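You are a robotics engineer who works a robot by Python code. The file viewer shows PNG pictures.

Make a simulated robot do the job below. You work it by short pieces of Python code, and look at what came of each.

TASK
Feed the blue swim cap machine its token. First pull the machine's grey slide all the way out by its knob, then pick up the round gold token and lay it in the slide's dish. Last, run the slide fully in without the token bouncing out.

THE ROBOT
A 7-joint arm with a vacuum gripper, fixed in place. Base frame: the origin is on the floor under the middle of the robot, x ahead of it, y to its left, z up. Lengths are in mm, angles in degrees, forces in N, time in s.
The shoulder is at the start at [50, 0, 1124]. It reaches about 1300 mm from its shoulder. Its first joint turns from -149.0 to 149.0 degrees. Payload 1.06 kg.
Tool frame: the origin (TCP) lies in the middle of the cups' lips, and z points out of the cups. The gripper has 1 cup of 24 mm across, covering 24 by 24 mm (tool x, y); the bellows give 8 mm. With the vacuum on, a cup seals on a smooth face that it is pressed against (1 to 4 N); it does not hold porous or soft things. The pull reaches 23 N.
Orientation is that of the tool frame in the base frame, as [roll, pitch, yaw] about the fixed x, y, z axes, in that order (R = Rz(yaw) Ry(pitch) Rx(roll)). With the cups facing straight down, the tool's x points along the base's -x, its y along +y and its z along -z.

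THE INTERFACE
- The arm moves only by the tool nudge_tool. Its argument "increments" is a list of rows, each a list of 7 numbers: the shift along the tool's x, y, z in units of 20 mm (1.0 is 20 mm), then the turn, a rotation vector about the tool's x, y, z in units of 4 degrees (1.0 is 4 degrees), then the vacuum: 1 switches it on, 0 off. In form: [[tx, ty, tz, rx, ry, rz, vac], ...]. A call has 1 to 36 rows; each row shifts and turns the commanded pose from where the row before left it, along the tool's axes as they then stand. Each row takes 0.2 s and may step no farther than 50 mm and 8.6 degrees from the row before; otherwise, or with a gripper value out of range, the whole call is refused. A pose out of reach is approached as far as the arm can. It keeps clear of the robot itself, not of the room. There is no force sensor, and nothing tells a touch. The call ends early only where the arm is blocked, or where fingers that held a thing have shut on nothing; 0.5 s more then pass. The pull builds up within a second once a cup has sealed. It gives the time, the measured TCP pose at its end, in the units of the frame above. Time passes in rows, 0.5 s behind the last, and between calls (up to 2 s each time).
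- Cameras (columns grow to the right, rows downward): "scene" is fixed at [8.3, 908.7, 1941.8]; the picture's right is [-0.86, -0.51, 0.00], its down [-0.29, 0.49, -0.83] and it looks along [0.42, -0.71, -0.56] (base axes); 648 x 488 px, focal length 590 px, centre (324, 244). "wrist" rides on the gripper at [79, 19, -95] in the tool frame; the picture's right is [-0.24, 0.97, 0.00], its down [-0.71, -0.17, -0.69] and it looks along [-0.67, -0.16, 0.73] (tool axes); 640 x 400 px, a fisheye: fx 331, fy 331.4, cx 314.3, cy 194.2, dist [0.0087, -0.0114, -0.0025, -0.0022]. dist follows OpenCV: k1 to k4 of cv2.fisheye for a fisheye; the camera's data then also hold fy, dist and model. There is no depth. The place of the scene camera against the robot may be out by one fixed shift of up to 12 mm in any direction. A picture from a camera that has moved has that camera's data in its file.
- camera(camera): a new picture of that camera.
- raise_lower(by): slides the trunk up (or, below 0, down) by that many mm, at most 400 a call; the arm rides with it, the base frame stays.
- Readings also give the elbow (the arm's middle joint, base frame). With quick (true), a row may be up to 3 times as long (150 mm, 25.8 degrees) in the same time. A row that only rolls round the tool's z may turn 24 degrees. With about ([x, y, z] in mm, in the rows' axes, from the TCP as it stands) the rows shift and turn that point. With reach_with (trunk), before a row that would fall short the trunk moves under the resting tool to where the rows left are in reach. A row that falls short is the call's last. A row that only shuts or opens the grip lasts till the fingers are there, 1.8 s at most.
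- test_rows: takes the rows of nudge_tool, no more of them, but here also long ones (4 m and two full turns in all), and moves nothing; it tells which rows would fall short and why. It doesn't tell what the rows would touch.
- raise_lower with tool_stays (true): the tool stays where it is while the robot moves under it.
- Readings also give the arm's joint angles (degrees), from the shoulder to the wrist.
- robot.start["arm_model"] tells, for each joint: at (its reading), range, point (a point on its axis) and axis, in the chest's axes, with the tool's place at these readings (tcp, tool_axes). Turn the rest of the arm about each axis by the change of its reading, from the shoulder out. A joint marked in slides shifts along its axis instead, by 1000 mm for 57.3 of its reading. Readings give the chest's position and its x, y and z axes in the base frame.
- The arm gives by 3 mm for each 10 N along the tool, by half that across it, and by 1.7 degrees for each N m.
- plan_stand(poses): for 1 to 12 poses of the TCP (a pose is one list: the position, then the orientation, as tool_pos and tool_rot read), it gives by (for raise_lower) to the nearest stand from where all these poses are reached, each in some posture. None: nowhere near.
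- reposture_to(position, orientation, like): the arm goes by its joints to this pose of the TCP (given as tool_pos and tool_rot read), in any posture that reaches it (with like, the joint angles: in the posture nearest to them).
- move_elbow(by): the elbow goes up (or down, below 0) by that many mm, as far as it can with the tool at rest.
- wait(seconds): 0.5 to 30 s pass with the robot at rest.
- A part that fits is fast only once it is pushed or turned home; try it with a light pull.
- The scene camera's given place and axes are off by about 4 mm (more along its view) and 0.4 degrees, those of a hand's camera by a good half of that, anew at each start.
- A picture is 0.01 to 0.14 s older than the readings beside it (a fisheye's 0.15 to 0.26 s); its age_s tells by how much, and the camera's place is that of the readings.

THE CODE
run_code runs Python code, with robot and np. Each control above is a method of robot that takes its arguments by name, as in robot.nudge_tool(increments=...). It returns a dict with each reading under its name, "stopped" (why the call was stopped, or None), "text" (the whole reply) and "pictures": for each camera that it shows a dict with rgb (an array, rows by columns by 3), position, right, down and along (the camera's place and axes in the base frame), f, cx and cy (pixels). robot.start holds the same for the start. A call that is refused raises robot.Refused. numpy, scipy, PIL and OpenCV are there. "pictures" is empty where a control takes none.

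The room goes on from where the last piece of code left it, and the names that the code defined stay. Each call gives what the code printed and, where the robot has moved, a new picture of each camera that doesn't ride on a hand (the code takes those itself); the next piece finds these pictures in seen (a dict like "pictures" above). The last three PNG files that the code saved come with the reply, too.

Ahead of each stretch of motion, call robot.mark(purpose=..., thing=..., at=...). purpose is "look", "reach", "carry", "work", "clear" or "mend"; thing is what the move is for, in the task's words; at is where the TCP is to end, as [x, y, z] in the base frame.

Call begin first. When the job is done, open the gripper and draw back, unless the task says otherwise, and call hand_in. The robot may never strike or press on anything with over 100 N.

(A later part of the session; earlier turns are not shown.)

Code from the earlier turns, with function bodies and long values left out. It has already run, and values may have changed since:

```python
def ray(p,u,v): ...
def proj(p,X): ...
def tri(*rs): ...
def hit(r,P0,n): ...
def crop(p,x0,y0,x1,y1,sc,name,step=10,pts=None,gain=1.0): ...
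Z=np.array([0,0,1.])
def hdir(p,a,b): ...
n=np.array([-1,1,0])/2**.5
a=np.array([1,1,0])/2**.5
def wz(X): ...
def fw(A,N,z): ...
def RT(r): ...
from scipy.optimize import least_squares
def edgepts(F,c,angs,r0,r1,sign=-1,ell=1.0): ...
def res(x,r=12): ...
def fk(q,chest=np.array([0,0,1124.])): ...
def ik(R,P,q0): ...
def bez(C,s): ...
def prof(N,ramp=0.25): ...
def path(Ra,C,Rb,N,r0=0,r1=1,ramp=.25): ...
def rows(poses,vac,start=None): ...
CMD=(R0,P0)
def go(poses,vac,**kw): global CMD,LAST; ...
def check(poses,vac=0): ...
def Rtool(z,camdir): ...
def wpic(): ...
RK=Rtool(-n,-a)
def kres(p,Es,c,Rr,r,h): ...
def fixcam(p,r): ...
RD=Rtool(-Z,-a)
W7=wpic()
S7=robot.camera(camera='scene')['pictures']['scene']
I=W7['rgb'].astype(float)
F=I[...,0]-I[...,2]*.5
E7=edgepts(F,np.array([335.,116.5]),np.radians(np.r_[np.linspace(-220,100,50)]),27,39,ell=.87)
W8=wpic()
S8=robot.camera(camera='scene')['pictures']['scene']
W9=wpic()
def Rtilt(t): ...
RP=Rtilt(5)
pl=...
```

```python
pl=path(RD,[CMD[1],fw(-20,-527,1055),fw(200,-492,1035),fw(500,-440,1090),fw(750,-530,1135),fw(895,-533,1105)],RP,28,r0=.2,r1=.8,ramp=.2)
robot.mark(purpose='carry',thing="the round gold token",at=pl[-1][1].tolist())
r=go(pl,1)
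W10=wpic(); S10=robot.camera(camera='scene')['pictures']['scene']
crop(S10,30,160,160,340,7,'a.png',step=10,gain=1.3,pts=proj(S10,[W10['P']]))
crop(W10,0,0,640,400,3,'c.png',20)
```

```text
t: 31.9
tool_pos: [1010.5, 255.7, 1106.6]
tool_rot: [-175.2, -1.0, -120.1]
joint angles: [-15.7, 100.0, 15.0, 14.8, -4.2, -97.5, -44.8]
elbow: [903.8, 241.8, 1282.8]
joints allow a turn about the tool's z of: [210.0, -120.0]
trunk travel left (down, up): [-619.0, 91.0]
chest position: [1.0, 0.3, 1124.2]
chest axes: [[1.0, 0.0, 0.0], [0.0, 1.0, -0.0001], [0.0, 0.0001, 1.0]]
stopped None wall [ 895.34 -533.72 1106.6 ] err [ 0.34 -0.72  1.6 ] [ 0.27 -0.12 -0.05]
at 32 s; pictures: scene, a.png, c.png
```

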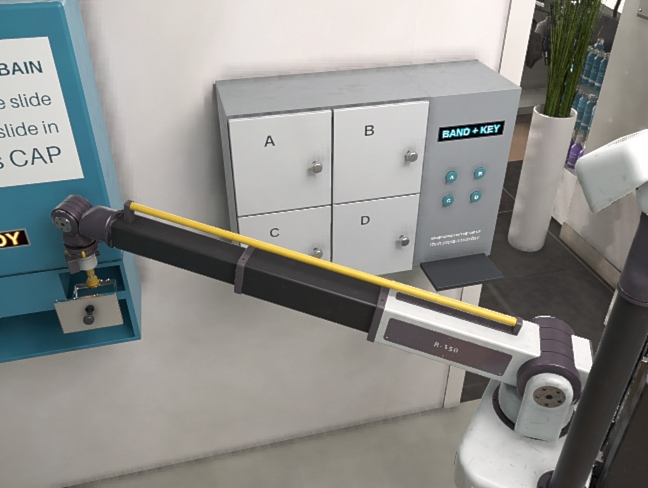

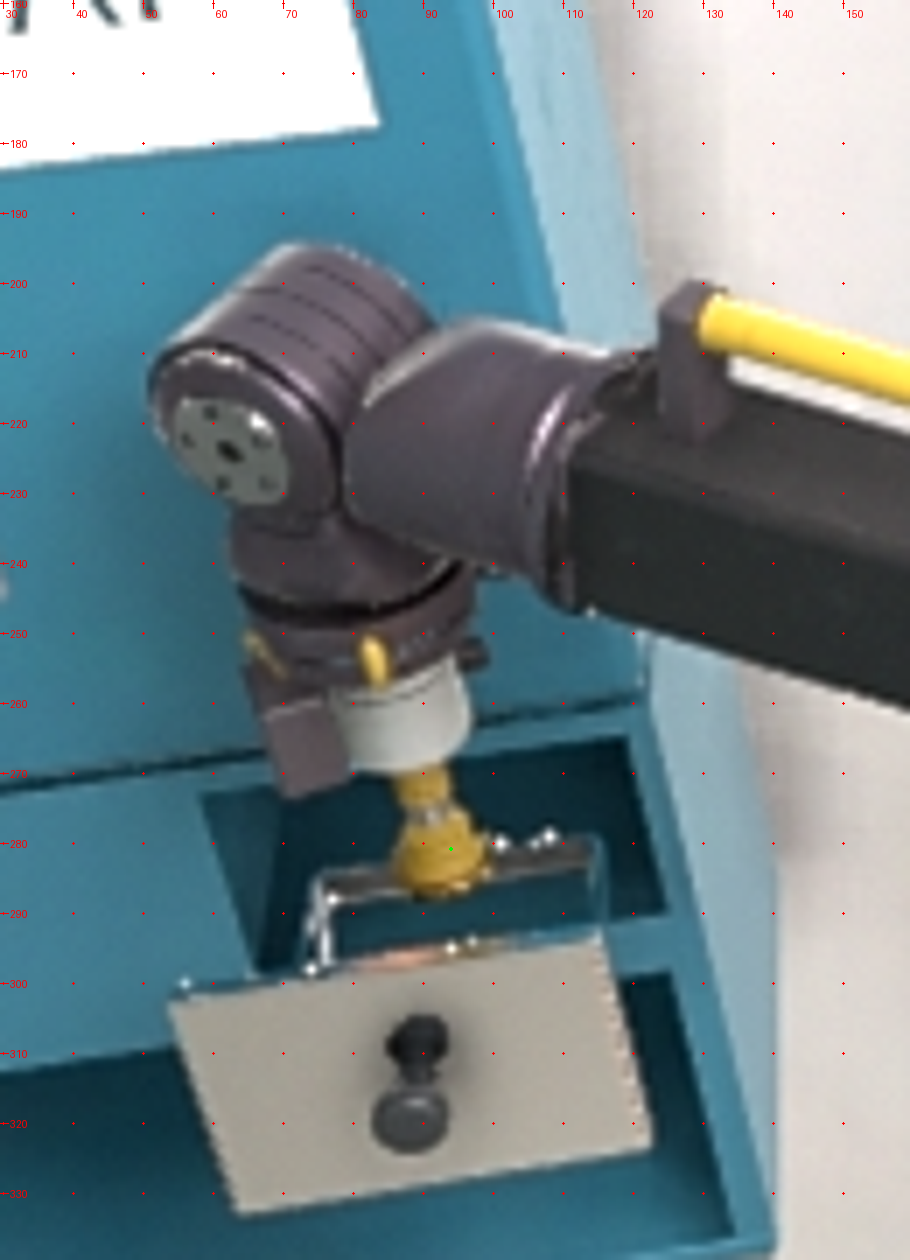

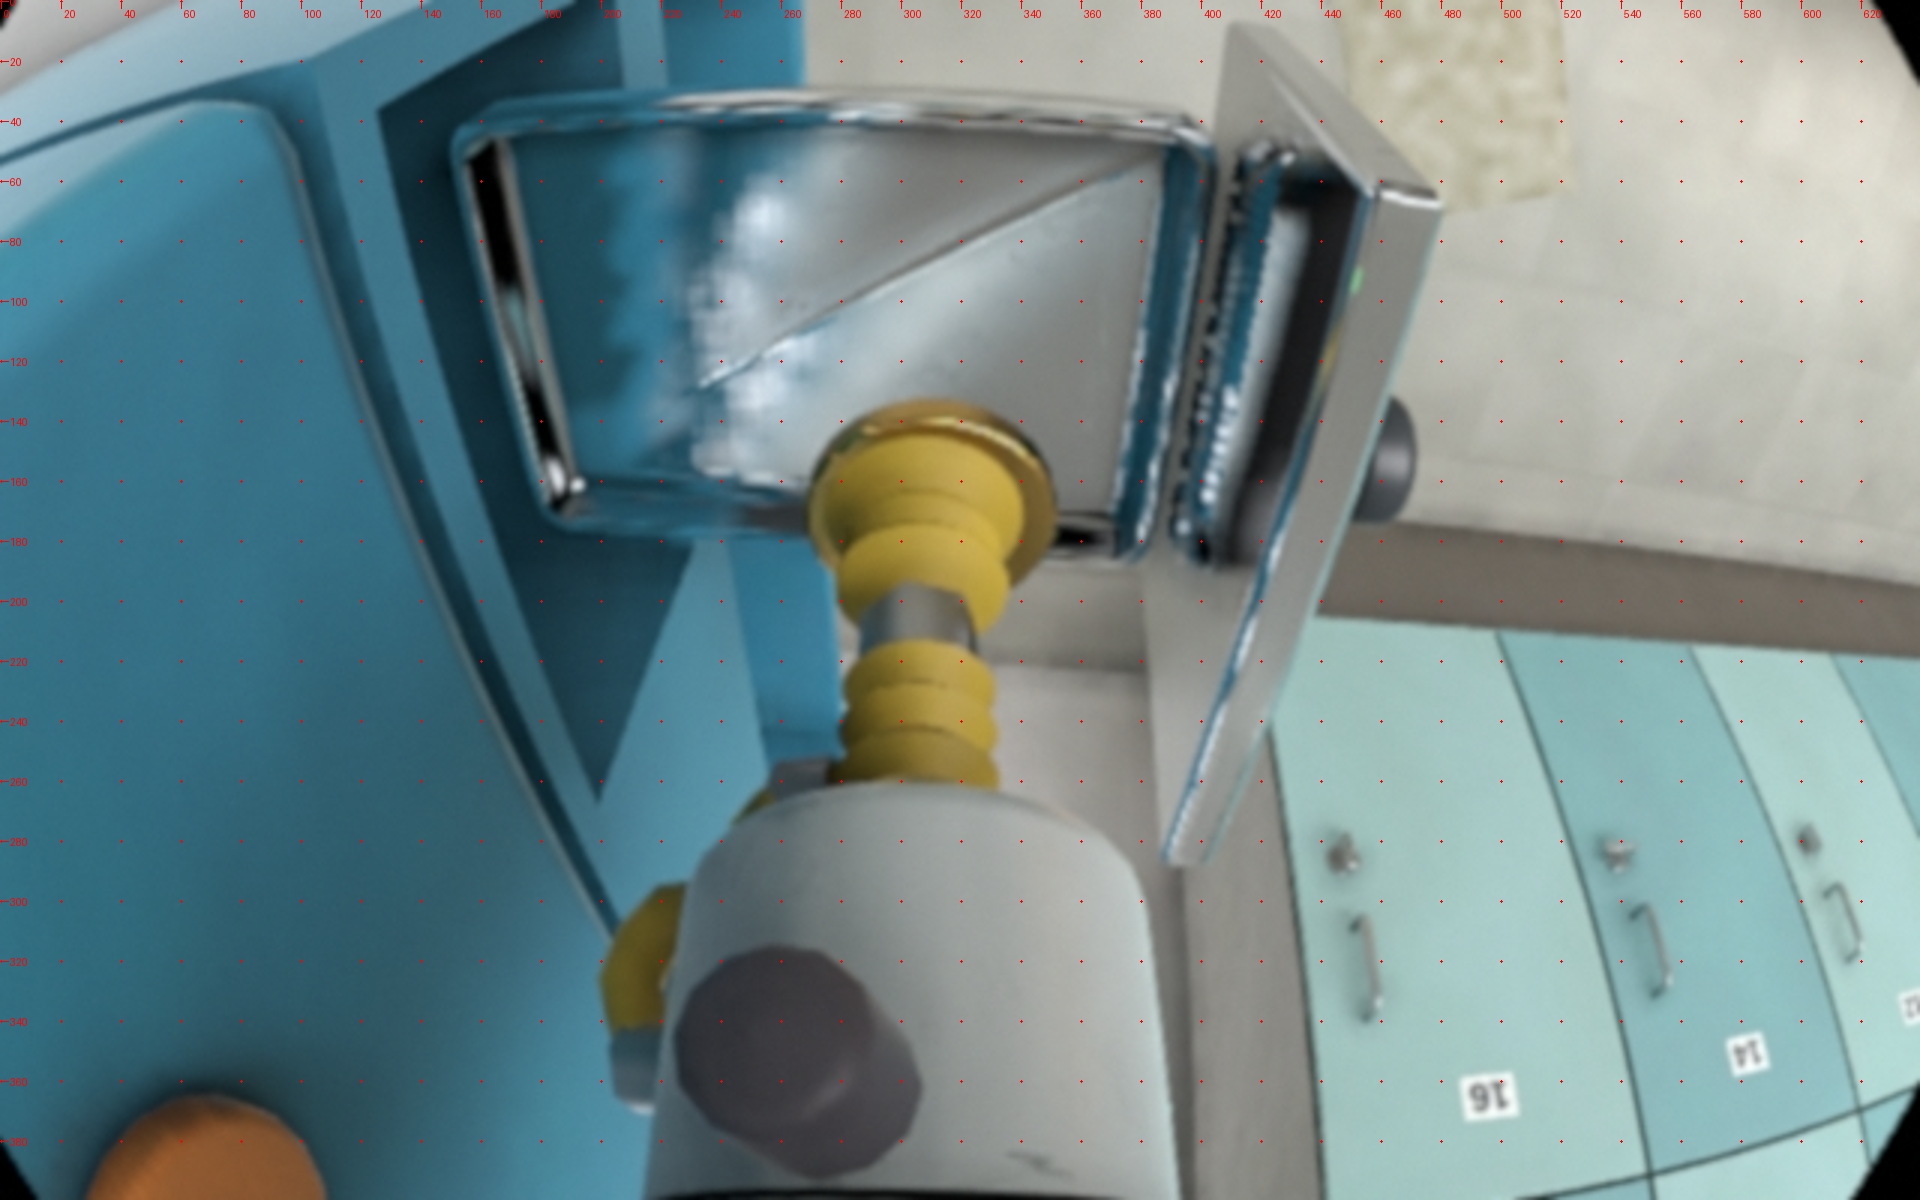

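```python
for nm,u,v in (('floor back near',(113,283.2),(171,46)),('floor back far',(77.5,288),(193,158)),('rim back near',(114.7,279),(152,47)),('rim back far',(75.3,284),(183,176)),('plate top near',(115,294),(480,68)),('plate top far',(53.7,303),(403,287))):
    X,e=tri(ray(S7,u[0]+.9,u[1]-.5),ray(W10,*v)); print(nm,wz(X),e)
for z in (1020,1025,1030,1035,1040,1045,1050,1055):
    print(z,'floor',[wz(hit(ray(W10,*v),z*Z,Z))[:2].round() for v in ((171,46),(193,158),(386,50),(371,170))],'rim',[wz(hit(ray(W10,*v),z*Z,Z))[:2].round() for v in ((152,44),(183,176),(404,46),(380,187))])
print('plate back',wz(hit(ray(W10,458,63),1102*Z,Z)),wz(hit(ray(W10,387,286),1102*Z,Z)))
crop(W10,130,15,440,200,6,'c.png',10)
```

```text
floor back near [ 869.95 -621.15 1029.97] [0.9, 0.9]
floor back far [ 953.47 -622.53 1029.98] [0.1, 0.1]
rim back near [ 866.18 -629.84 1036.31] [2.2, 2.2]
rim back far [ 957.13 -624.99 1043.13] [2.0, 2.0]
plate top near [ 847.56 -479.2  1102.7 ] [1.9, 1.9]
plate top far [ 975.58 -478.81 1103.88] [0.8, 0.8]
1020 floor [array([ 874., -627.]), array([ 962., -628.]), array([ 875., -499.]), array([ 962., -497.])] rim [array([ 872., -641.]), array([ 980., -642.]), array([ 871., -489.]), array([ 977., -488.])]
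1025 floor [array([ 872., -624.]), array([ 958., -625.]), array([ 873., -500.]), array([ 958., -498.])] rim [array([ 870., -637.]), array([ 976., -638.]), array([ 869., -490.]), array([ 973., -489.])]
1030 floor [array([ 871., -621.]), array([ 954., -623.]), array([ 871., -500.]), array([ 954., -499.])] rim [array([ 868., -634.]), array([ 971., -635.]), array([ 868., -491.]), array([ 968., -490.])]
1035 floor [array([ 869., -619.]), array([ 950., -620.]), array([ 870., -501.]), array([ 950., -499.])] rim [array([ 867., -631.]), array([ 967., -632.]), array([ 866., -492.]), array([ 964., -491.])]
1040 floor [array([ 868., -616.]), array([ 946., -617.]), array([ 868., -502.]), array([ 946., -500.])] rim [array([ 865., -628.]), array([ 962., -629.]), array([ 865., -493.]), array([ 959., -492.])]
1045 floor [array([ 866., -613.]), array([ 942., -614.]), array([ 867., -502.]), array([ 942., -501.])] rim [array([ 864., -625.]), array([ 958., -626.]), array([ 864., -494.]), array([ 955., -493.])]
1050 floor [array([ 865., -610.]), array([ 938., -611.]), array([ 865., -503.]), array([ 938., -502.])] rim [array([ 862., -621.]), array([ 953., -622.]), array([ 862., -495.]), array([ 951., -494.])]
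1055 floor [array([ 863., -607.]), array([ 934., -608.]), array([ 863., -504.]), array([ 934., -502.])] rim [array([ 861., -618.]), array([ 949., -619.]), array([ 861., -496.]), array([ 946., -495.])]
plate back [ 849.48 -486.74 1102.  ] [ 979.74 -487.62 1102.  ]
at 32 s; pictures: c.png
```

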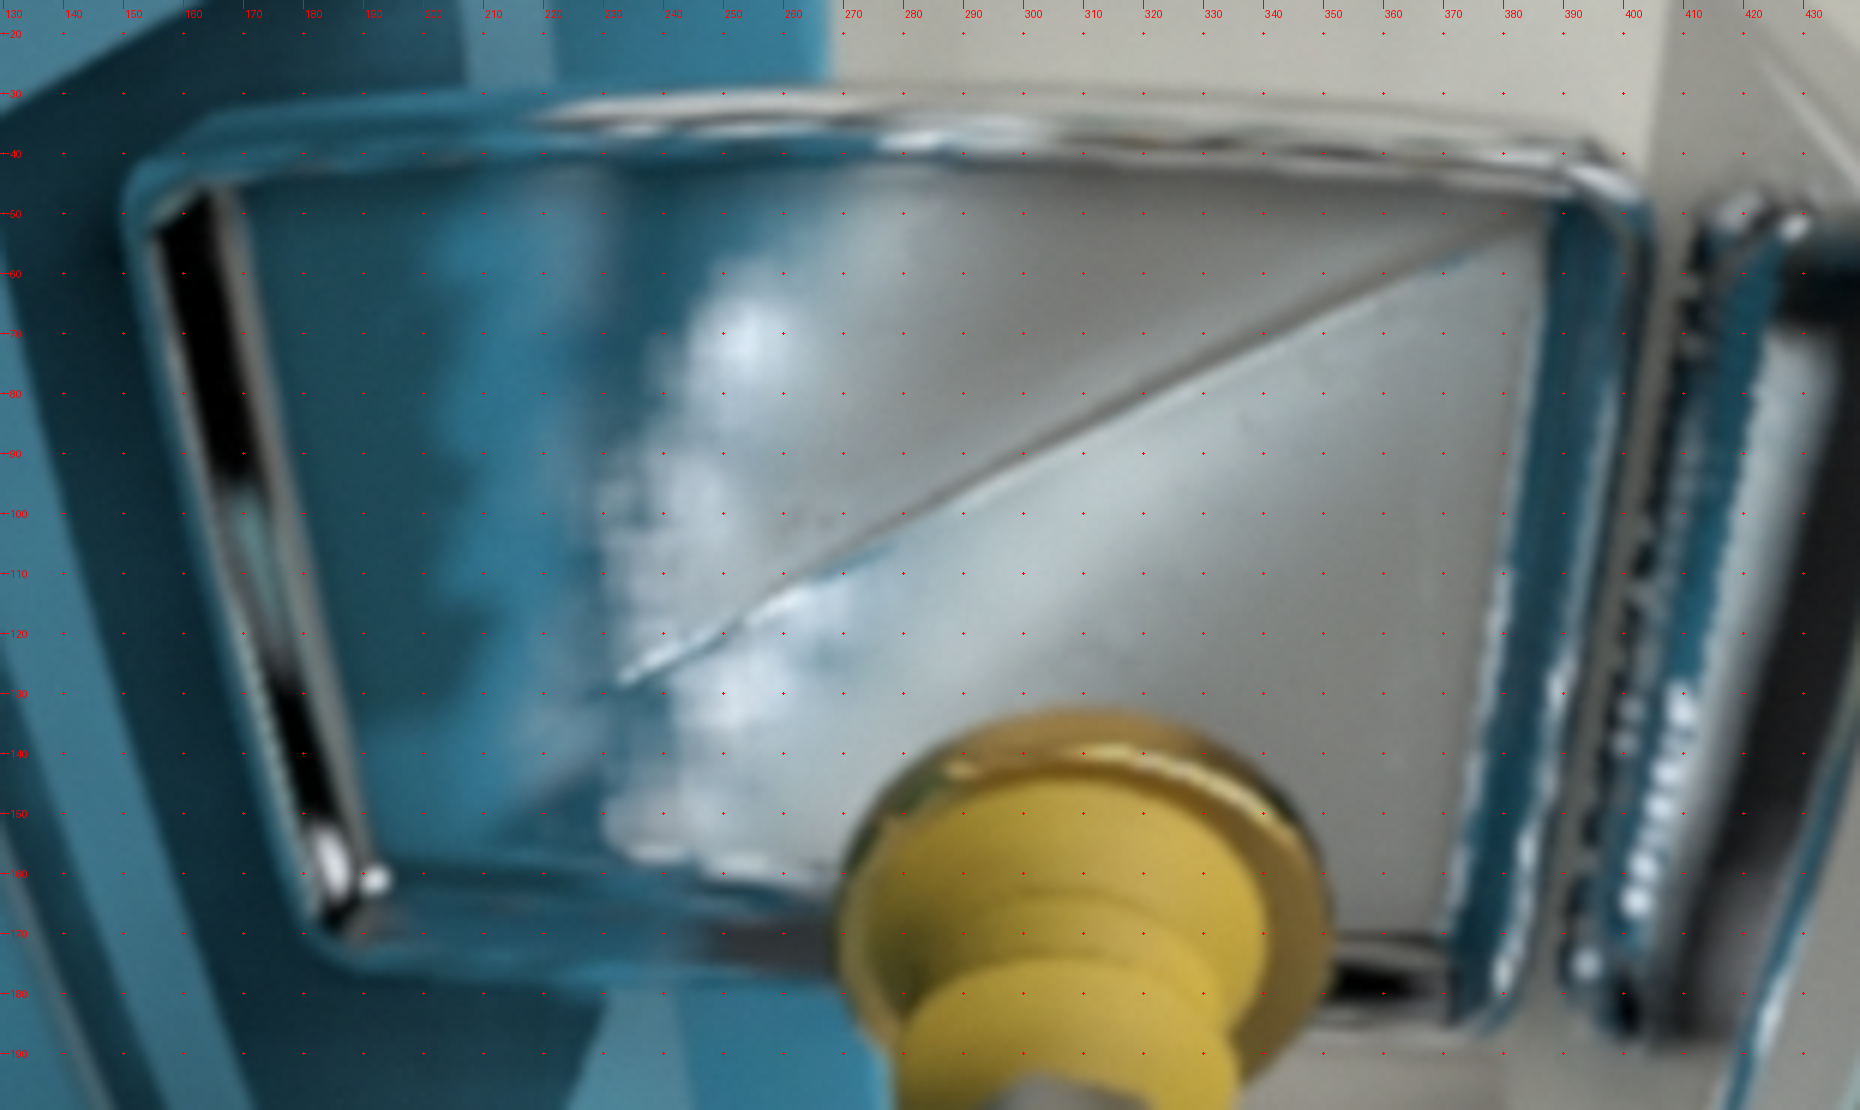

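```python
pl=path(RP,[CMD[1],fw(909,-536,1090),fw(909,-536,1040)],RP,7,ramp=.4)
robot.mark(purpose='carry',thing="the round gold token",at=fw(909,-536,1034).tolist())
r=go(pl,1)
W11=wpic(); S11=robot.camera(camera='scene')['pictures']['scene']
crop(S11,30,180,160,340,6,'a.png',step=10,gain=1.3,pts=proj(S11,[W11['P']]))
crop(W11,0,0,640,400,3,'c.png',20,pts=proj(W11,[fw(954,-623,1030),fw(954,-499,1030),fw(950,-620,1035),fw(950,-499.5,1035)]))
```

```text
t: 33.6
tool_pos: [1021.7, 263.2, 1041.6]
tool_rot: [-175.2, -1.2, -120.0]
joint angles: [-16.0, 96.3, 15.1, 14.9, -4.2, -93.7, -44.3]
elbow: [911.4, 247.1, 1224.3]
joints allow a turn about the tool's z of: [210.0, -120.0]
trunk travel left (down, up): [-619.0, 91.0]
chest position: [1.1, 0.3, 1124.2]
chest axes: [[1.0, 0.0, -0.0001], [0.0, 1.0, -0.0001], [0.0001, 0.0001, 1.0]]
stopped None wall [ 908.56 -536.34 1041.6 ] err [-0.44 -0.34  1.6 ] [ 0.1  -0.02  0.05]
at 34 s; pictures: scene, a.png, c.png
```

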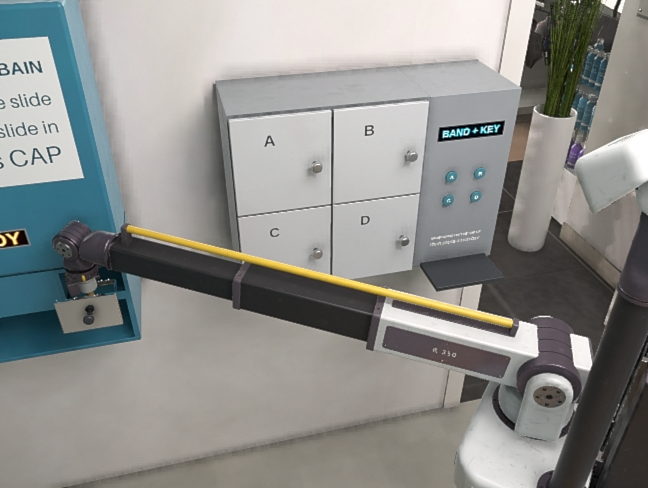

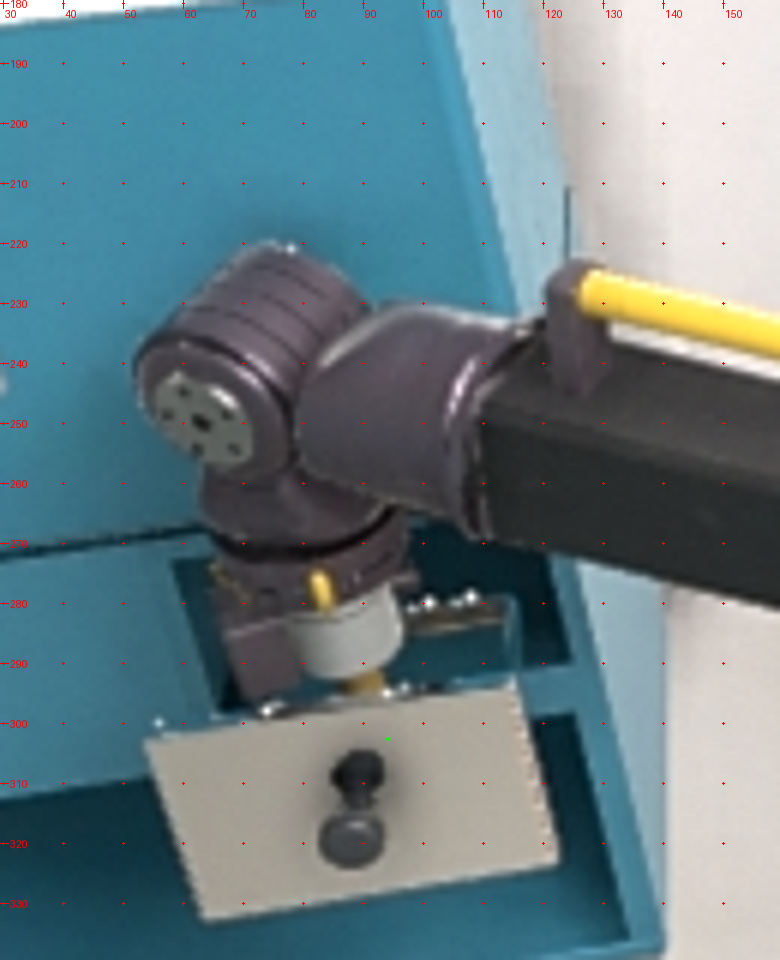

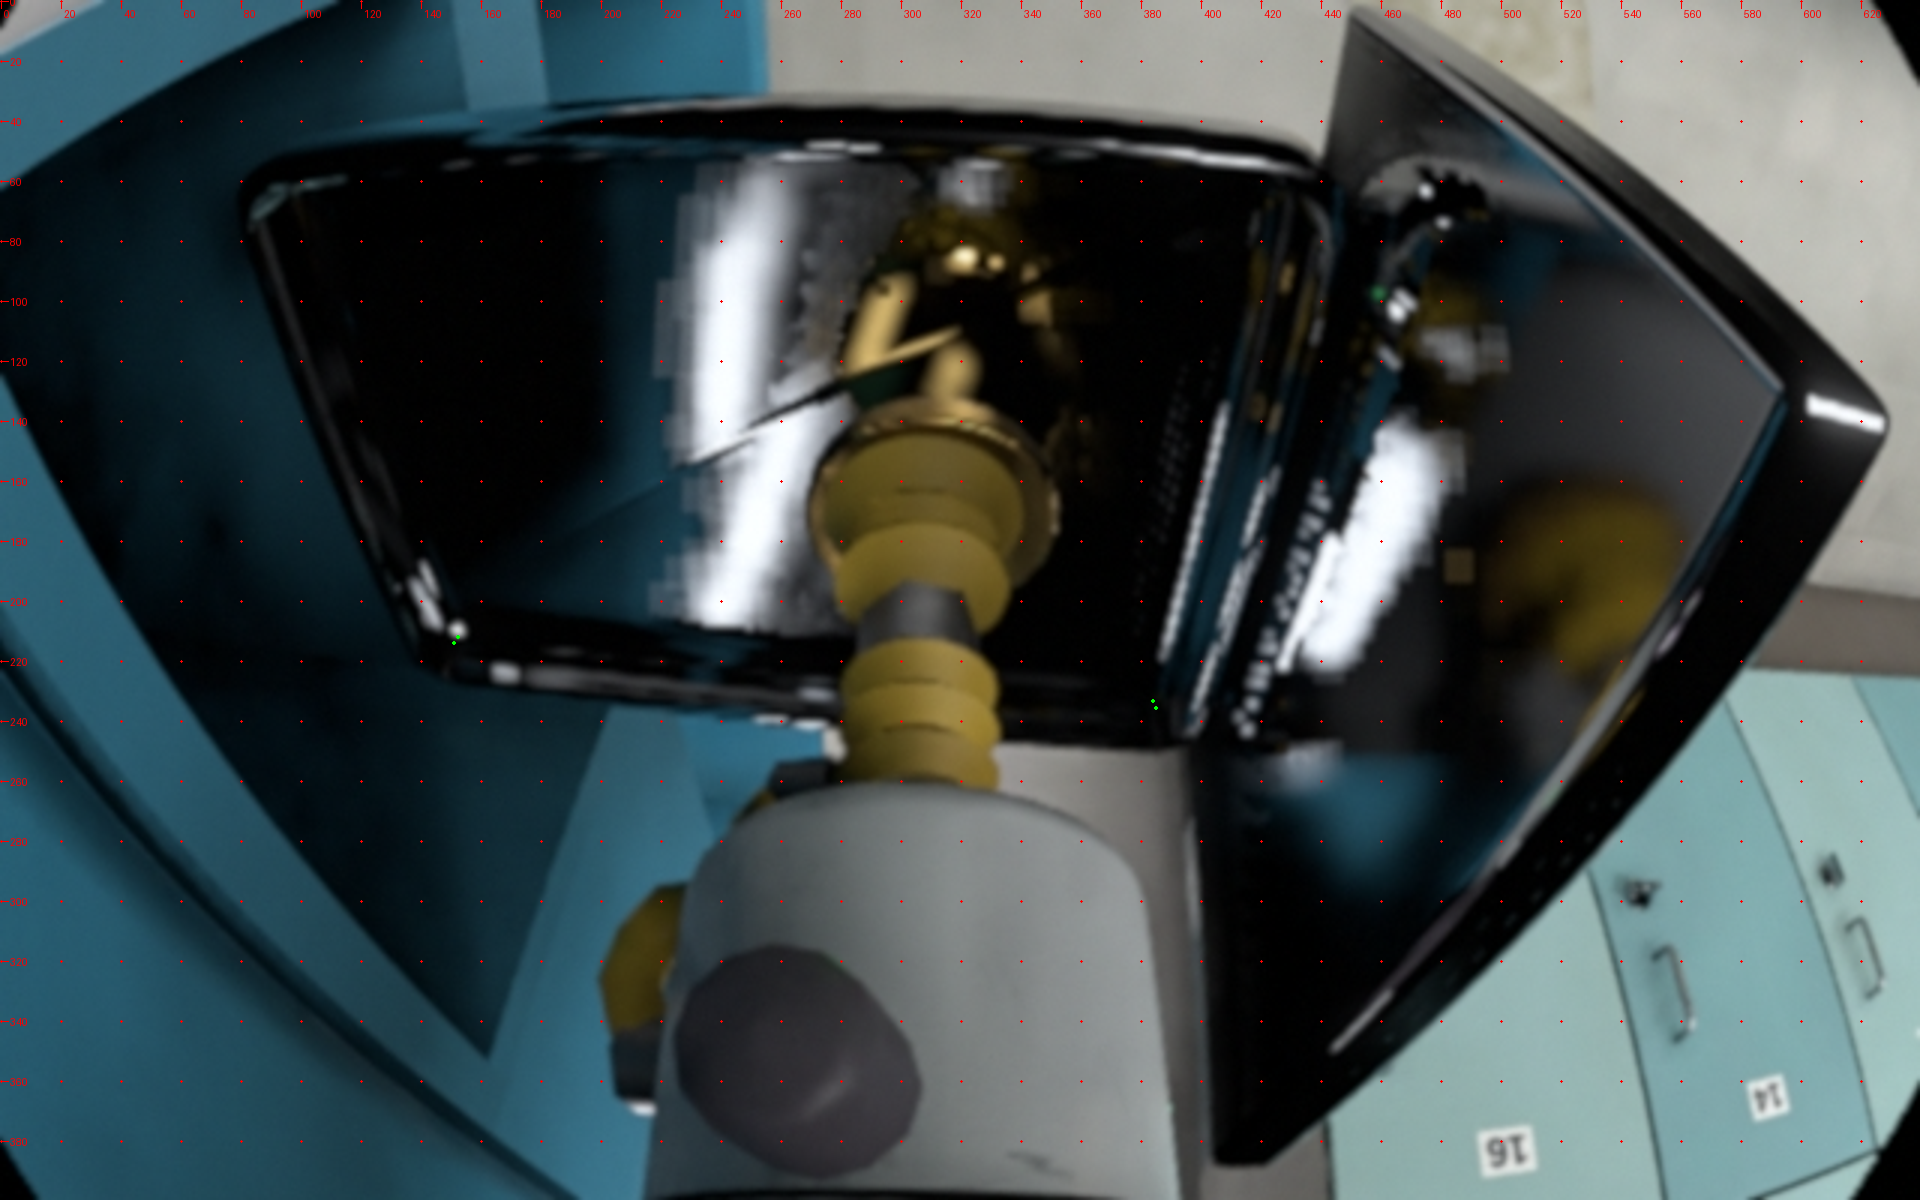

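```python
crop(W11,260,50,380,200,8,'a.png',10,gain=2)
R,P=W11['R'],W11['P']
edge=hit(ray(W11,311,132.3),P+4*R[:,2],R[:,2]); print(wz(edge))
for zf in (1022,1024,1026,1028,1030,1032):
    m=edge.copy(); m[2]=2*zf-m[2]
    top=edge-4*R[:,2]; top[2]=2*zf-top[2]
    A=hit(ray(W10,233,128),zf*Z,Z);B=hit(ray(W10,373,57.5),zf*Z,Z); d=(B-A)/np.linalg.norm(B-A)
    print(zf,proj(W11,m),proj(W11,top),[round(np.cross(d,hit(ray(W11,*v),zf*Z,Z)-A)[2],2) for v in ((226,154),(319,110))],
      wz(hit(ray(W10,376,135),zf*Z,Z)),wz(hit(ray(W11,397,175),zf*Z,Z)))
print(wz(tri(ray(W10,192,161),ray(W11,152,209.5))[0]))
```

```text
[ 894.15 -535.69 1037.51]
1022 [317.74  94.44] [319.21  90.61] [np.float64(3.69), np.float64(2.84)] [ 931.2  -497.83 1022.  ] [ 923.04 -497.73 1022.  ]
1024 [317.01  98.51] [318.53  94.49] [np.float64(3.84), np.float64(3.01)] [ 929.93 -498.13 1024.  ] [ 921.43 -498.25 1024.  ]
1026 [316.25 102.79] [317.82  98.56] [np.float64(4.0), np.float64(3.18)] [ 928.66 -498.44 1026.  ] [ 919.82 -498.77 1026.  ]
1028 [315.44 107.3 ] [317.08 102.85] [np.float64(4.15), np.float64(3.35)] [ 927.38 -498.74 1028.  ] [ 918.2  -499.29 1028.  ]
1030 [314.6  112.04] [316.29 107.35] [np.float64(4.31), np.float64(3.52)] [ 926.11 -499.04 1030.  ] [ 916.59 -499.8  1030.  ]
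1032 [313.71 117.04] [315.47 112.1 ] [np.float64(4.47), np.float64(3.69)] [ 924.84 -499.34 1032.  ] [ 914.98 -500.32 1032.  ]
[ 962.88 -629.72 1021.1 ]
at 34 s; pictures: a.png
```

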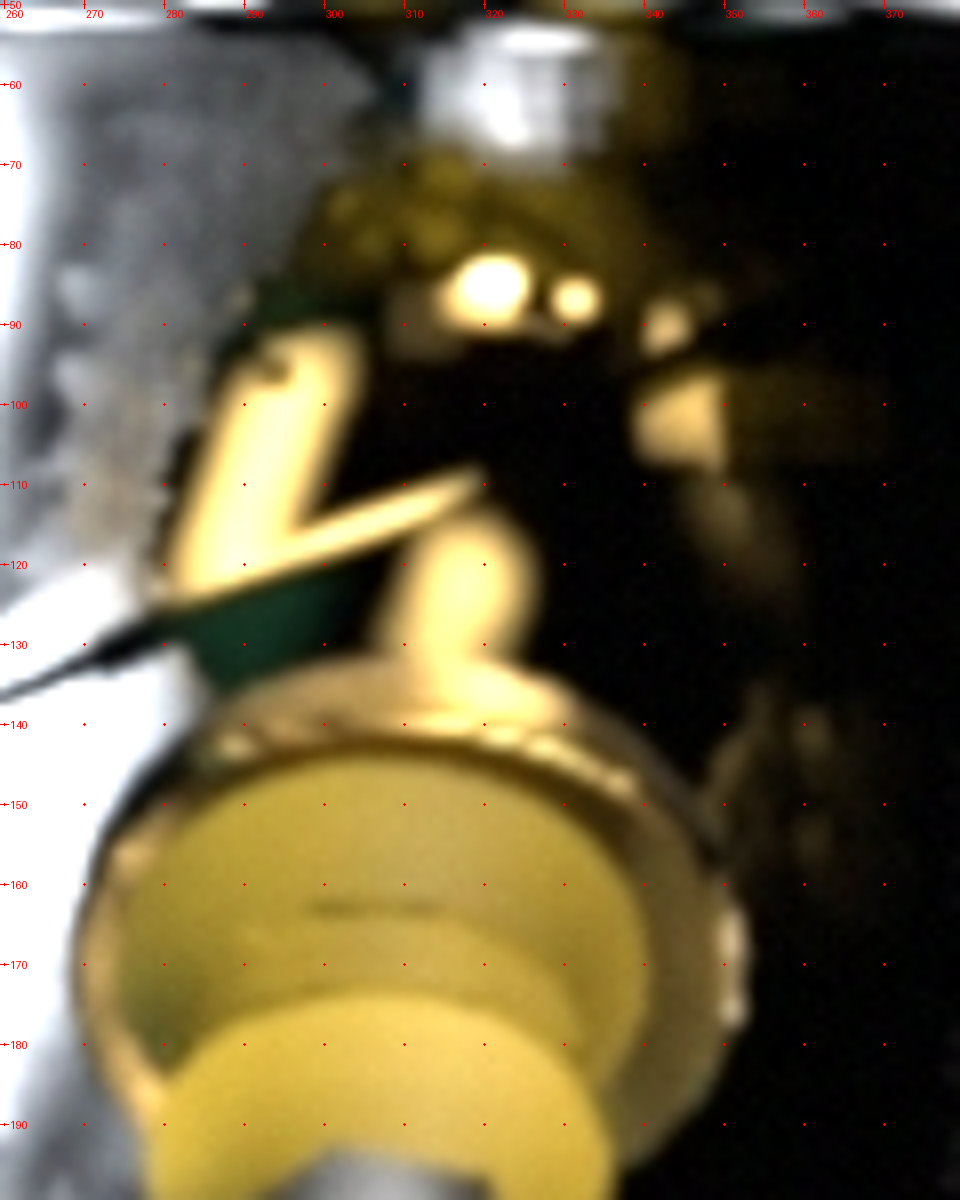

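```python
robot.mark(purpose='carry',thing="the round gold token",at=fw(909,-536,1026).tolist())
r=go([(RP,fw(909,-536,z)) for z in (1035,1030.5,1027.5)],1)
W12=wpic()
crop(W12,260,50,380,200,8,'a.png',10,gain=2)
crop(W12,0,0,640,400,2,'c.png',40)
R,P=W12['R'],W12['P']
edge=hit(ray(W12,311,132.3),P+4*R[:,2],R[:,2]); print(wz(edge))
for zf in (1016,1018,1020,1022,1024):
    m=edge.copy(); m[2]=2*zf-m[2]
    top=edge-4*R[:,2]; top[2]=2*zf-top[2]
    print(zf,proj(W12,m),proj(W12,top))
```

```text
t: 34.6
tool_pos: [1021.6, 264.1, 1032.3]
tool_rot: [-175.3, -0.9, -120.1]
joint angles: [-16.0, 95.7, 15.1, 14.9, -4.0, -93.1, -44.3]
elbow: [913.3, 246.8, 1214.6]
joints allow a turn about the tool's z of: [210.0, -120.0]
trunk travel left (down, up): [-619.0, 91.0]
chest position: [-0.7, 0.3, 1124.7]
chest axes: [[1.0, 0.0, 0.0006], [0.0, 1.0, 0.0], [-0.0006, 0.0, 1.0]]
stopped None wall [ 909.13 -535.63 1032.3 ] err [0.13 0.37 4.8 ] [ 0.41 -0.08 -0.05]
[ 894.74 -534.95 1028.14]
1016 [316.32 101.16] [317.83  96.92]
1018 [315.56 105.63] [317.12 101.17]
1020 [314.75 110.33] [316.37 105.64]
1022 [313.9  115.29] [315.59 110.35]
1024 [313.01 120.53] [314.76 115.31]
at 35 s; pictures: scene, a.png, c.png
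```

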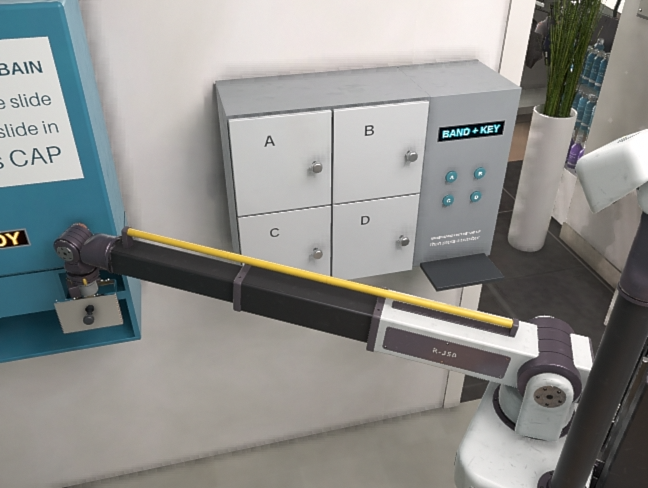

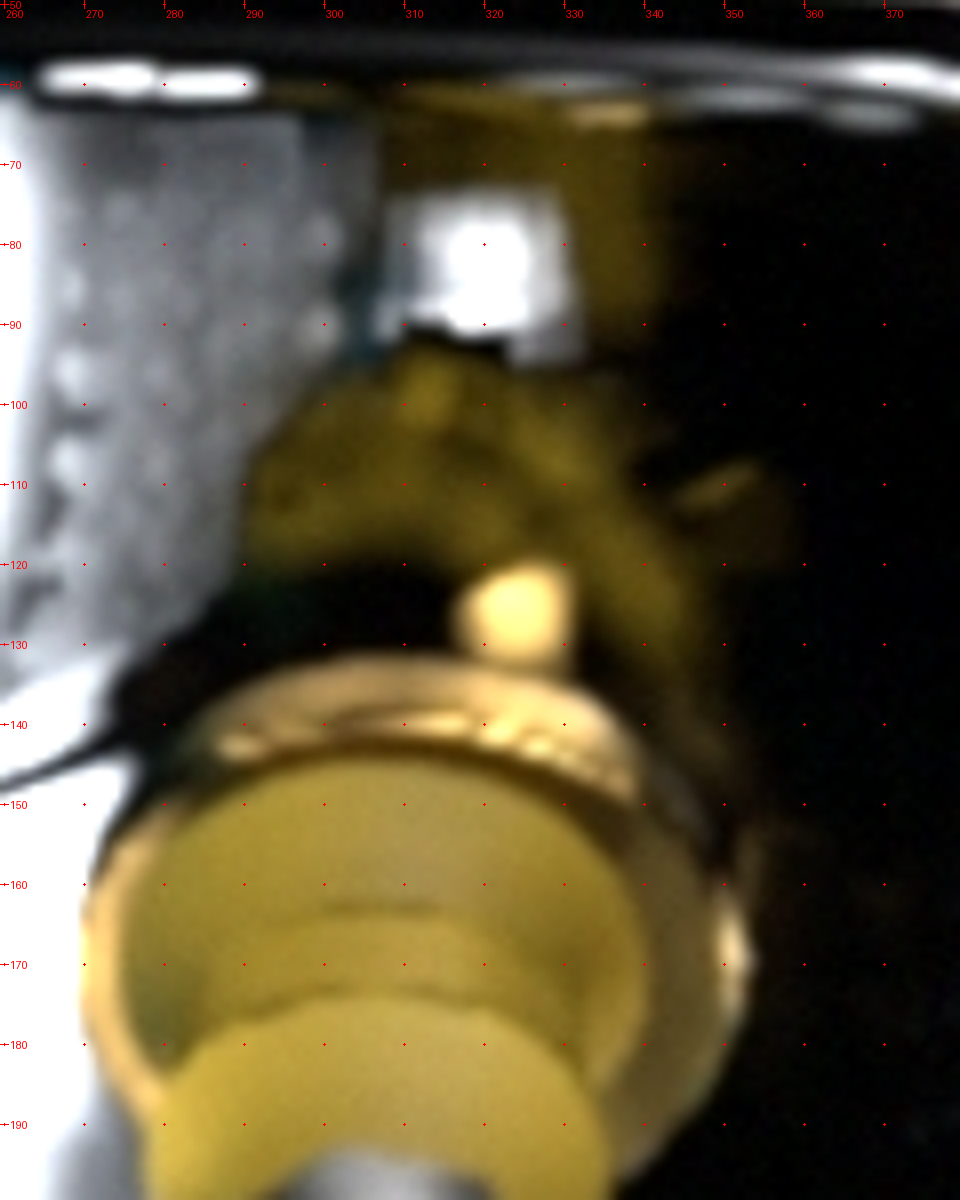

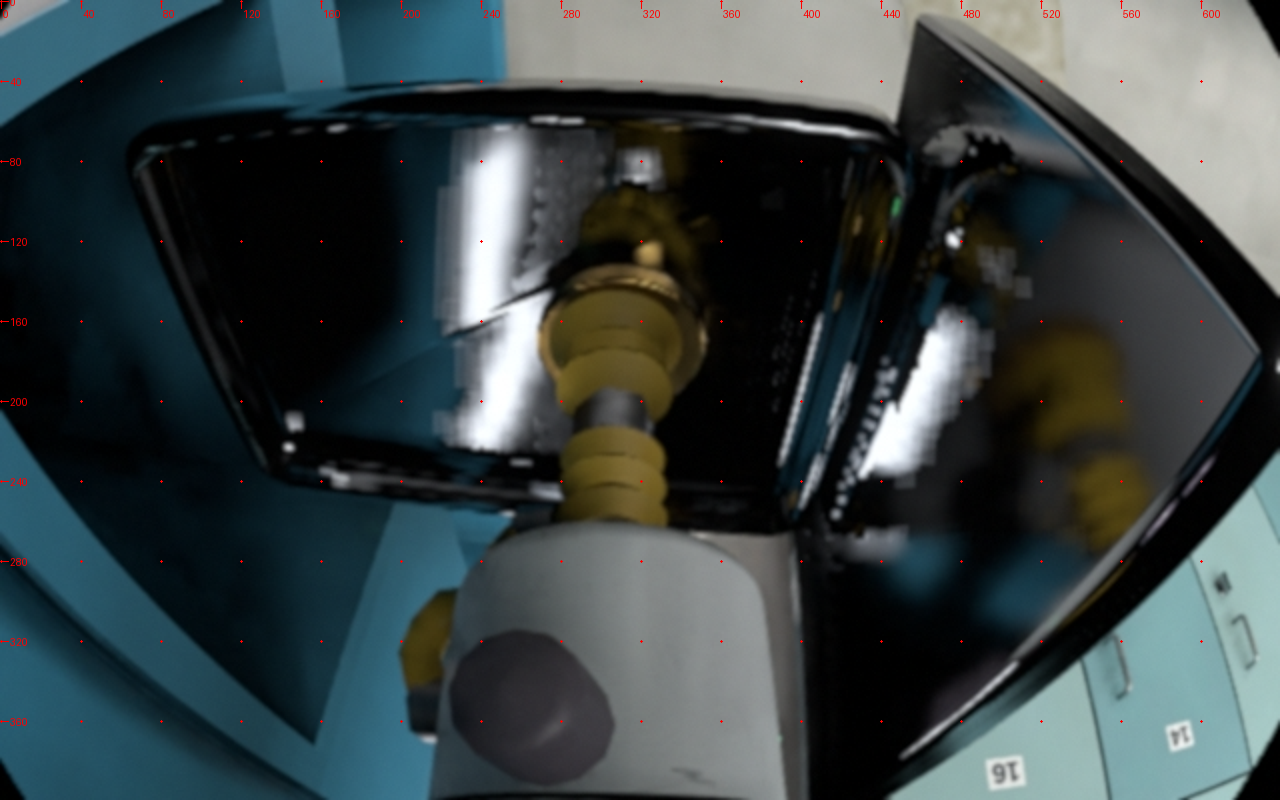

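```python
pl=[(RP,fw(909,-536,1029.5))]*3+path(RP,[fw(909,-536,1029.5),fw(909,-530,1105)],RP,6,ramp=.4)
robot.mark(purpose='clear',thing="the round gold token",at=pl[-1][1].tolist())
r=go(pl,0)
W13=wpic()
crop(W13,0,0,640,400,2,'c.png',40)
pl=path(RP,[CMD[1],fw(909,-520,1165),fw(910,-410,1150),fw(910,-395,1060),fw(910,-440,1059.1)],RK,15,r0=0.02,r1=.95,ramp=.2)
check(pl)
```

```text
t: 36.8
tool_pos: [1016.6, 267.5, 1105.9]
tool_rot: [-175.1, -1.6, -120.1]
joint angles: [-16.4, 99.9, 15.3, 15.1, -4.7, -97.6, -44.3]
elbow: [910.9, 253.5, 1280.4]
joints allow a turn about the tool's z of: [210.0, -120.0]
trunk travel left (down, up): [-619.0, 91.0]
chest position: [1.2, 0.7, 1123.6]
chest axes: [[1.0, 0.0, 0.0], [0.0, 1.0, -0.0001], [0.0, 0.0001, 1.0]]
stopped None wall [ 908.   -529.69 1105.9 ] err [-1.    0.31  0.9 ] [-0.3   0.09 -0.04]
[ 909. -529. 1109.] wrist [ 909. -512. 1301.] cam [ 828. -523. 1204.] [-16. 100.  15.  15.  -4. -98. -44.] 3.8 0.0
[ 909. -525. 1118.] wrist [ 909. -492. 1308.] cam [ 828. -511. 1212.] [-17. 101.  15.  15.  -9. -96. -44.] 10.5 5.0
[ 909. -516. 1129.] wrist [ 909. -460. 1314.] cam [ 828. -490. 1221.] [-19. 101.  15.  15. -15. -93. -43.] 14.2 6.9
[ 909. -503. 1136.] wrist [ 909. -424. 1312.] cam [ 828. -466. 1223.] [-21. 101.  14.  14. -22. -91. -41.] 14.8 7.1
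[ 909. -488. 1138.] wrist [ 909. -388. 1303.] cam [ 828. -441. 1220.] [-23. 101.  14.  14. -29. -88. -39.] 14.8 7.1
[ 909. -473. 1136.] wrist [ 909. -354. 1288.] cam [ 828. -416. 1212.] [-25. 100.  13.  13. -36. -86. -37.] 14.8 7.1
[ 910. -459. 1132.] wrist [ 910. -322. 1268.] cam [ 828. -393. 1200.] [-27.  99.  13.  13. -43. -84. -34.] 14.8 7.1
[ 910. -446. 1125.] wrist [ 910. -293. 1243.] cam [ 828. -372. 1184.] [-29.  97.  13.  12. -50. -82. -31.] 14.8 7.1
[ 910. -435. 1115.] wrist [ 910. -268. 1213.] cam [ 829. -354. 1165.] [-30.  96.  12.  12. -58. -80. -28.] 14.8 7.1
[ 910. -426. 1104.] wrist [ 910. -248. 1180.] cam [ 829. -339. 1143.] [-31.  94.  12.  12. -65. -79. -24.] 14.8 7.1
[ 910. -420. 1090.] wrist [ 910. -235. 1144.] cam [ 829. -329. 1119.] [-32.  91.  12.  12. -73. -78. -20.] 14.8 7.1
[ 910. -419. 1075.] wrist [ 910. -229. 1106.] cam [ 829. -326. 1093.] [-33.  89.  12.  12. -81. -78. -16.] 14.7 7.1
[ 910. -427. 1063.] wrist [ 910. -234. 1071.] cam [ 829. -332. 1069.] [-32.  87.  12.  12. -88. -77. -12.] 14.0 6.9
[ 910. -436. 1059.] wrist [ 910. -243. 1059.] cam [ 829. -341. 1062.] [-32.  86.  12.  12. -91. -77. -11.] 10.4 2.3
[ 910. -440. 1059.] wrist [ 910. -247. 1059.] cam [ 829. -345. 1061.] [-31.  86.  12.  12. -91. -76. -11.] 3.8 0.0
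every row is in reach
at 37 s; pictures: scene, c.png
```

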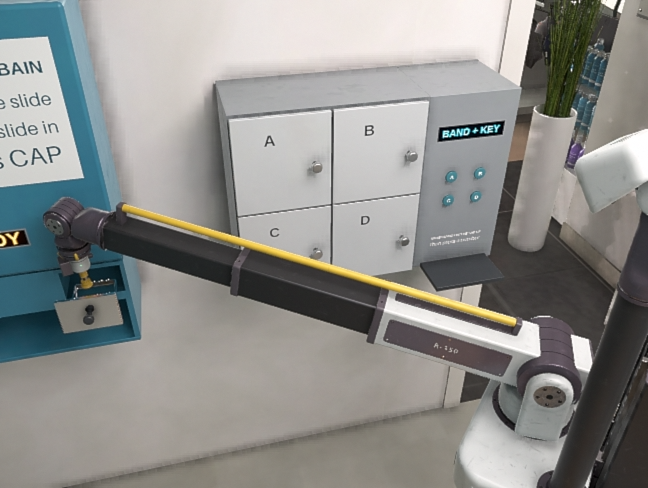

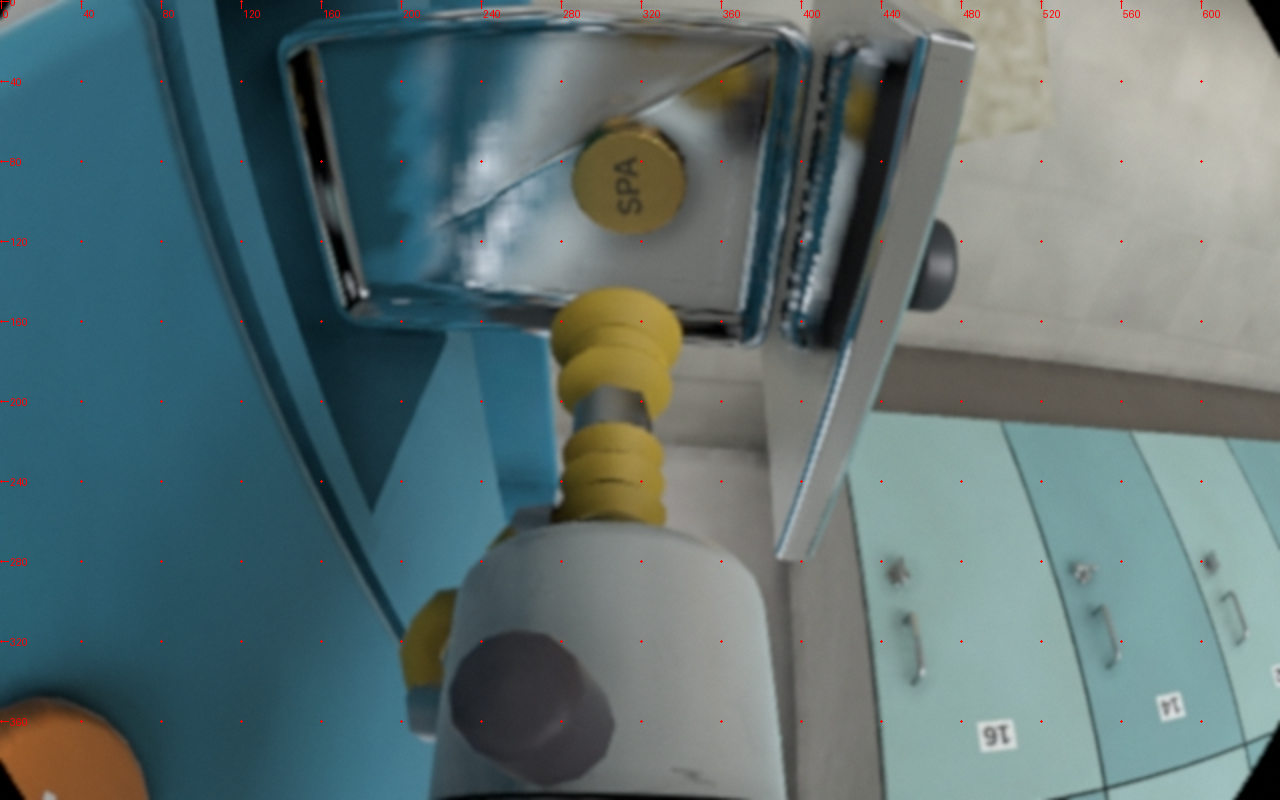

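```python
pl=path(RP,[CMD[1],fw(909,-520,1165),fw(910,-410,1150),fw(910,-390,1058),fw(910,-446,1059.1)],RK,15,r0=0.02,r1=.93,ramp=.2)
robot.mark(purpose='reach',thing="the grey slide's knob",at=pl[-1][1].tolist())
r=go(pl,0)
W14=wpic(); S14=robot.camera(camera='scene')['pictures']['scene']
crop(S14,40,250,150,340,8,'b.png',step=5,gain=1.5)
crop(W14,0,0,640,400,2,'c.png',40)
```

```text
t: 40.0
tool_pos: [959.1, 327.8, 1059.6]
tool_rot: [-89.9, -14.8, -135.1]
joint angles: [-31.1, 85.9, 12.2, 12.1, -91.1, -76.2, -10.6]
elbow: [739.2, 412.0, 1064.2]
joints allow a turn about the tool's z of: [180.0, -160.0]
trunk travel left (down, up): [-619.0, 91.0]
chest position: [1.3, 0.8, 1123.6]
chest axes: [[1.0, 0.0, -0.0001], [0.0, 1.0, -0.0001], [0.0001, 0.0001, 1.0]]
stopped None wall [ 909.98 -446.4  1059.6 ] err [-0.02 -0.4   0.5 ] [ 0.07 -0.21 -0.07]
at 40 s; pictures: scene, b.png, c.png
```

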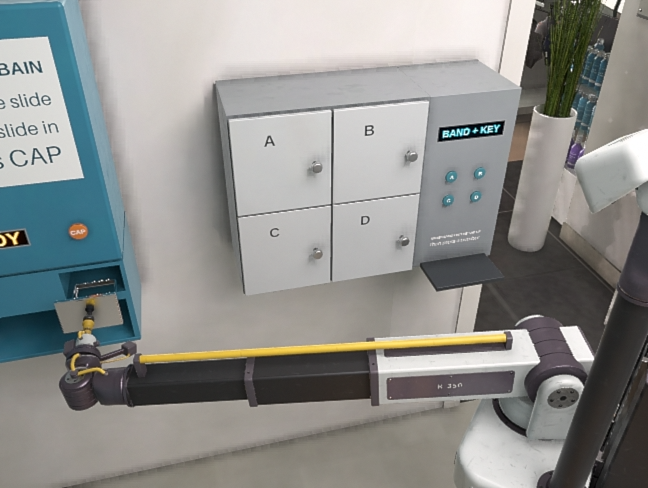

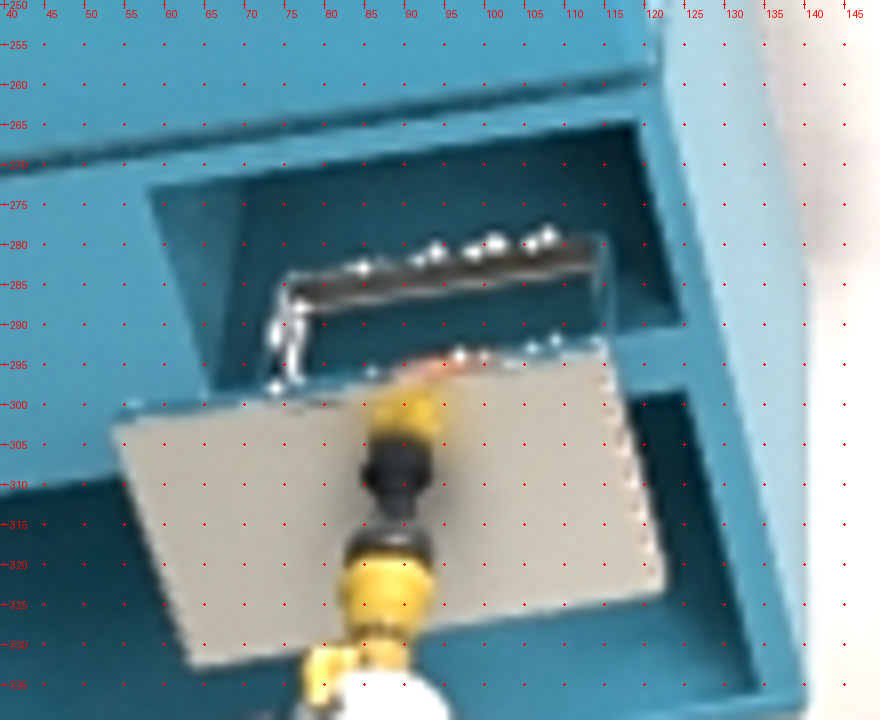

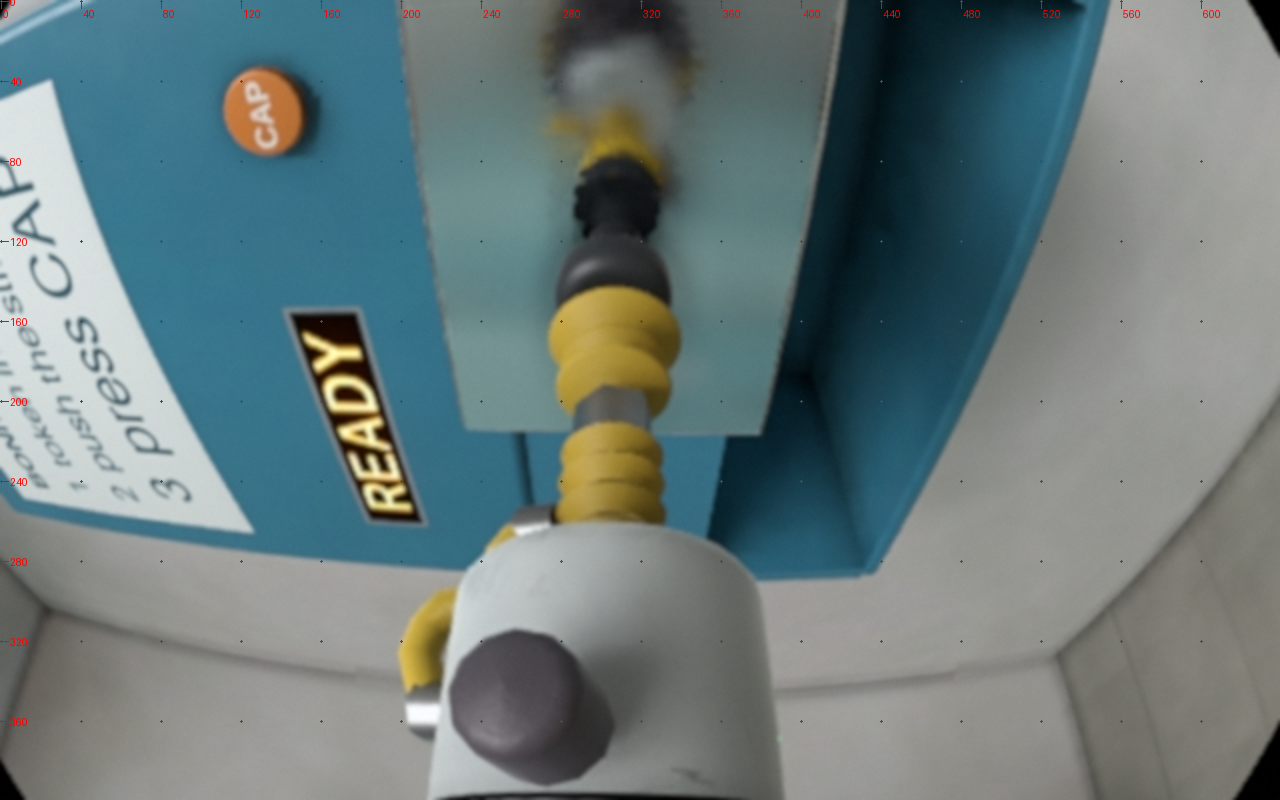

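```python
pl=path(RK,[CMD[1],fw(910,-565,1059.1)],RK,20,ramp=.35)
robot.mark(purpose='work',thing="the grey slide",at=fw(910,-561,1059.1).tolist())
r=go(pl,0)
W15=wpic(); S15=robot.camera(camera='scene')['pictures']['scene']
crop(S15,0,210,160,360,6,'b.png',step=10,gain=1.3)
crop(W15,0,0,640,400,2,'c.png',40)
```

```text
t: 45.1
tool_pos: [1042.0, 243.3, 1059.8]
tool_rot: [-89.9, -14.8, -135.1]
joint angles: [-23.9, 86.1, 13.2, 13.1, -91.6, -69.1, -10.7]
elbow: [814.6, 341.1, 1065.4]
joints allow a turn about the tool's z of: [180.0, -160.0]
trunk travel left (down, up): [-619.0, 91.0]
chest position: [1.2, 0.8, 1123.6]
chest axes: [[1.0, 0.0001, 0.0], [-0.0001, 1.0, -0.0002], [0.0, 0.0002, 1.0]]
stopped None wall [ 908.84 -564.77 1059.8 ] err [-1.16  0.23  0.7 ] [ 0.07 -0.21 -0.07]
at 45 s; pictures: scene, b.png, c.png
```

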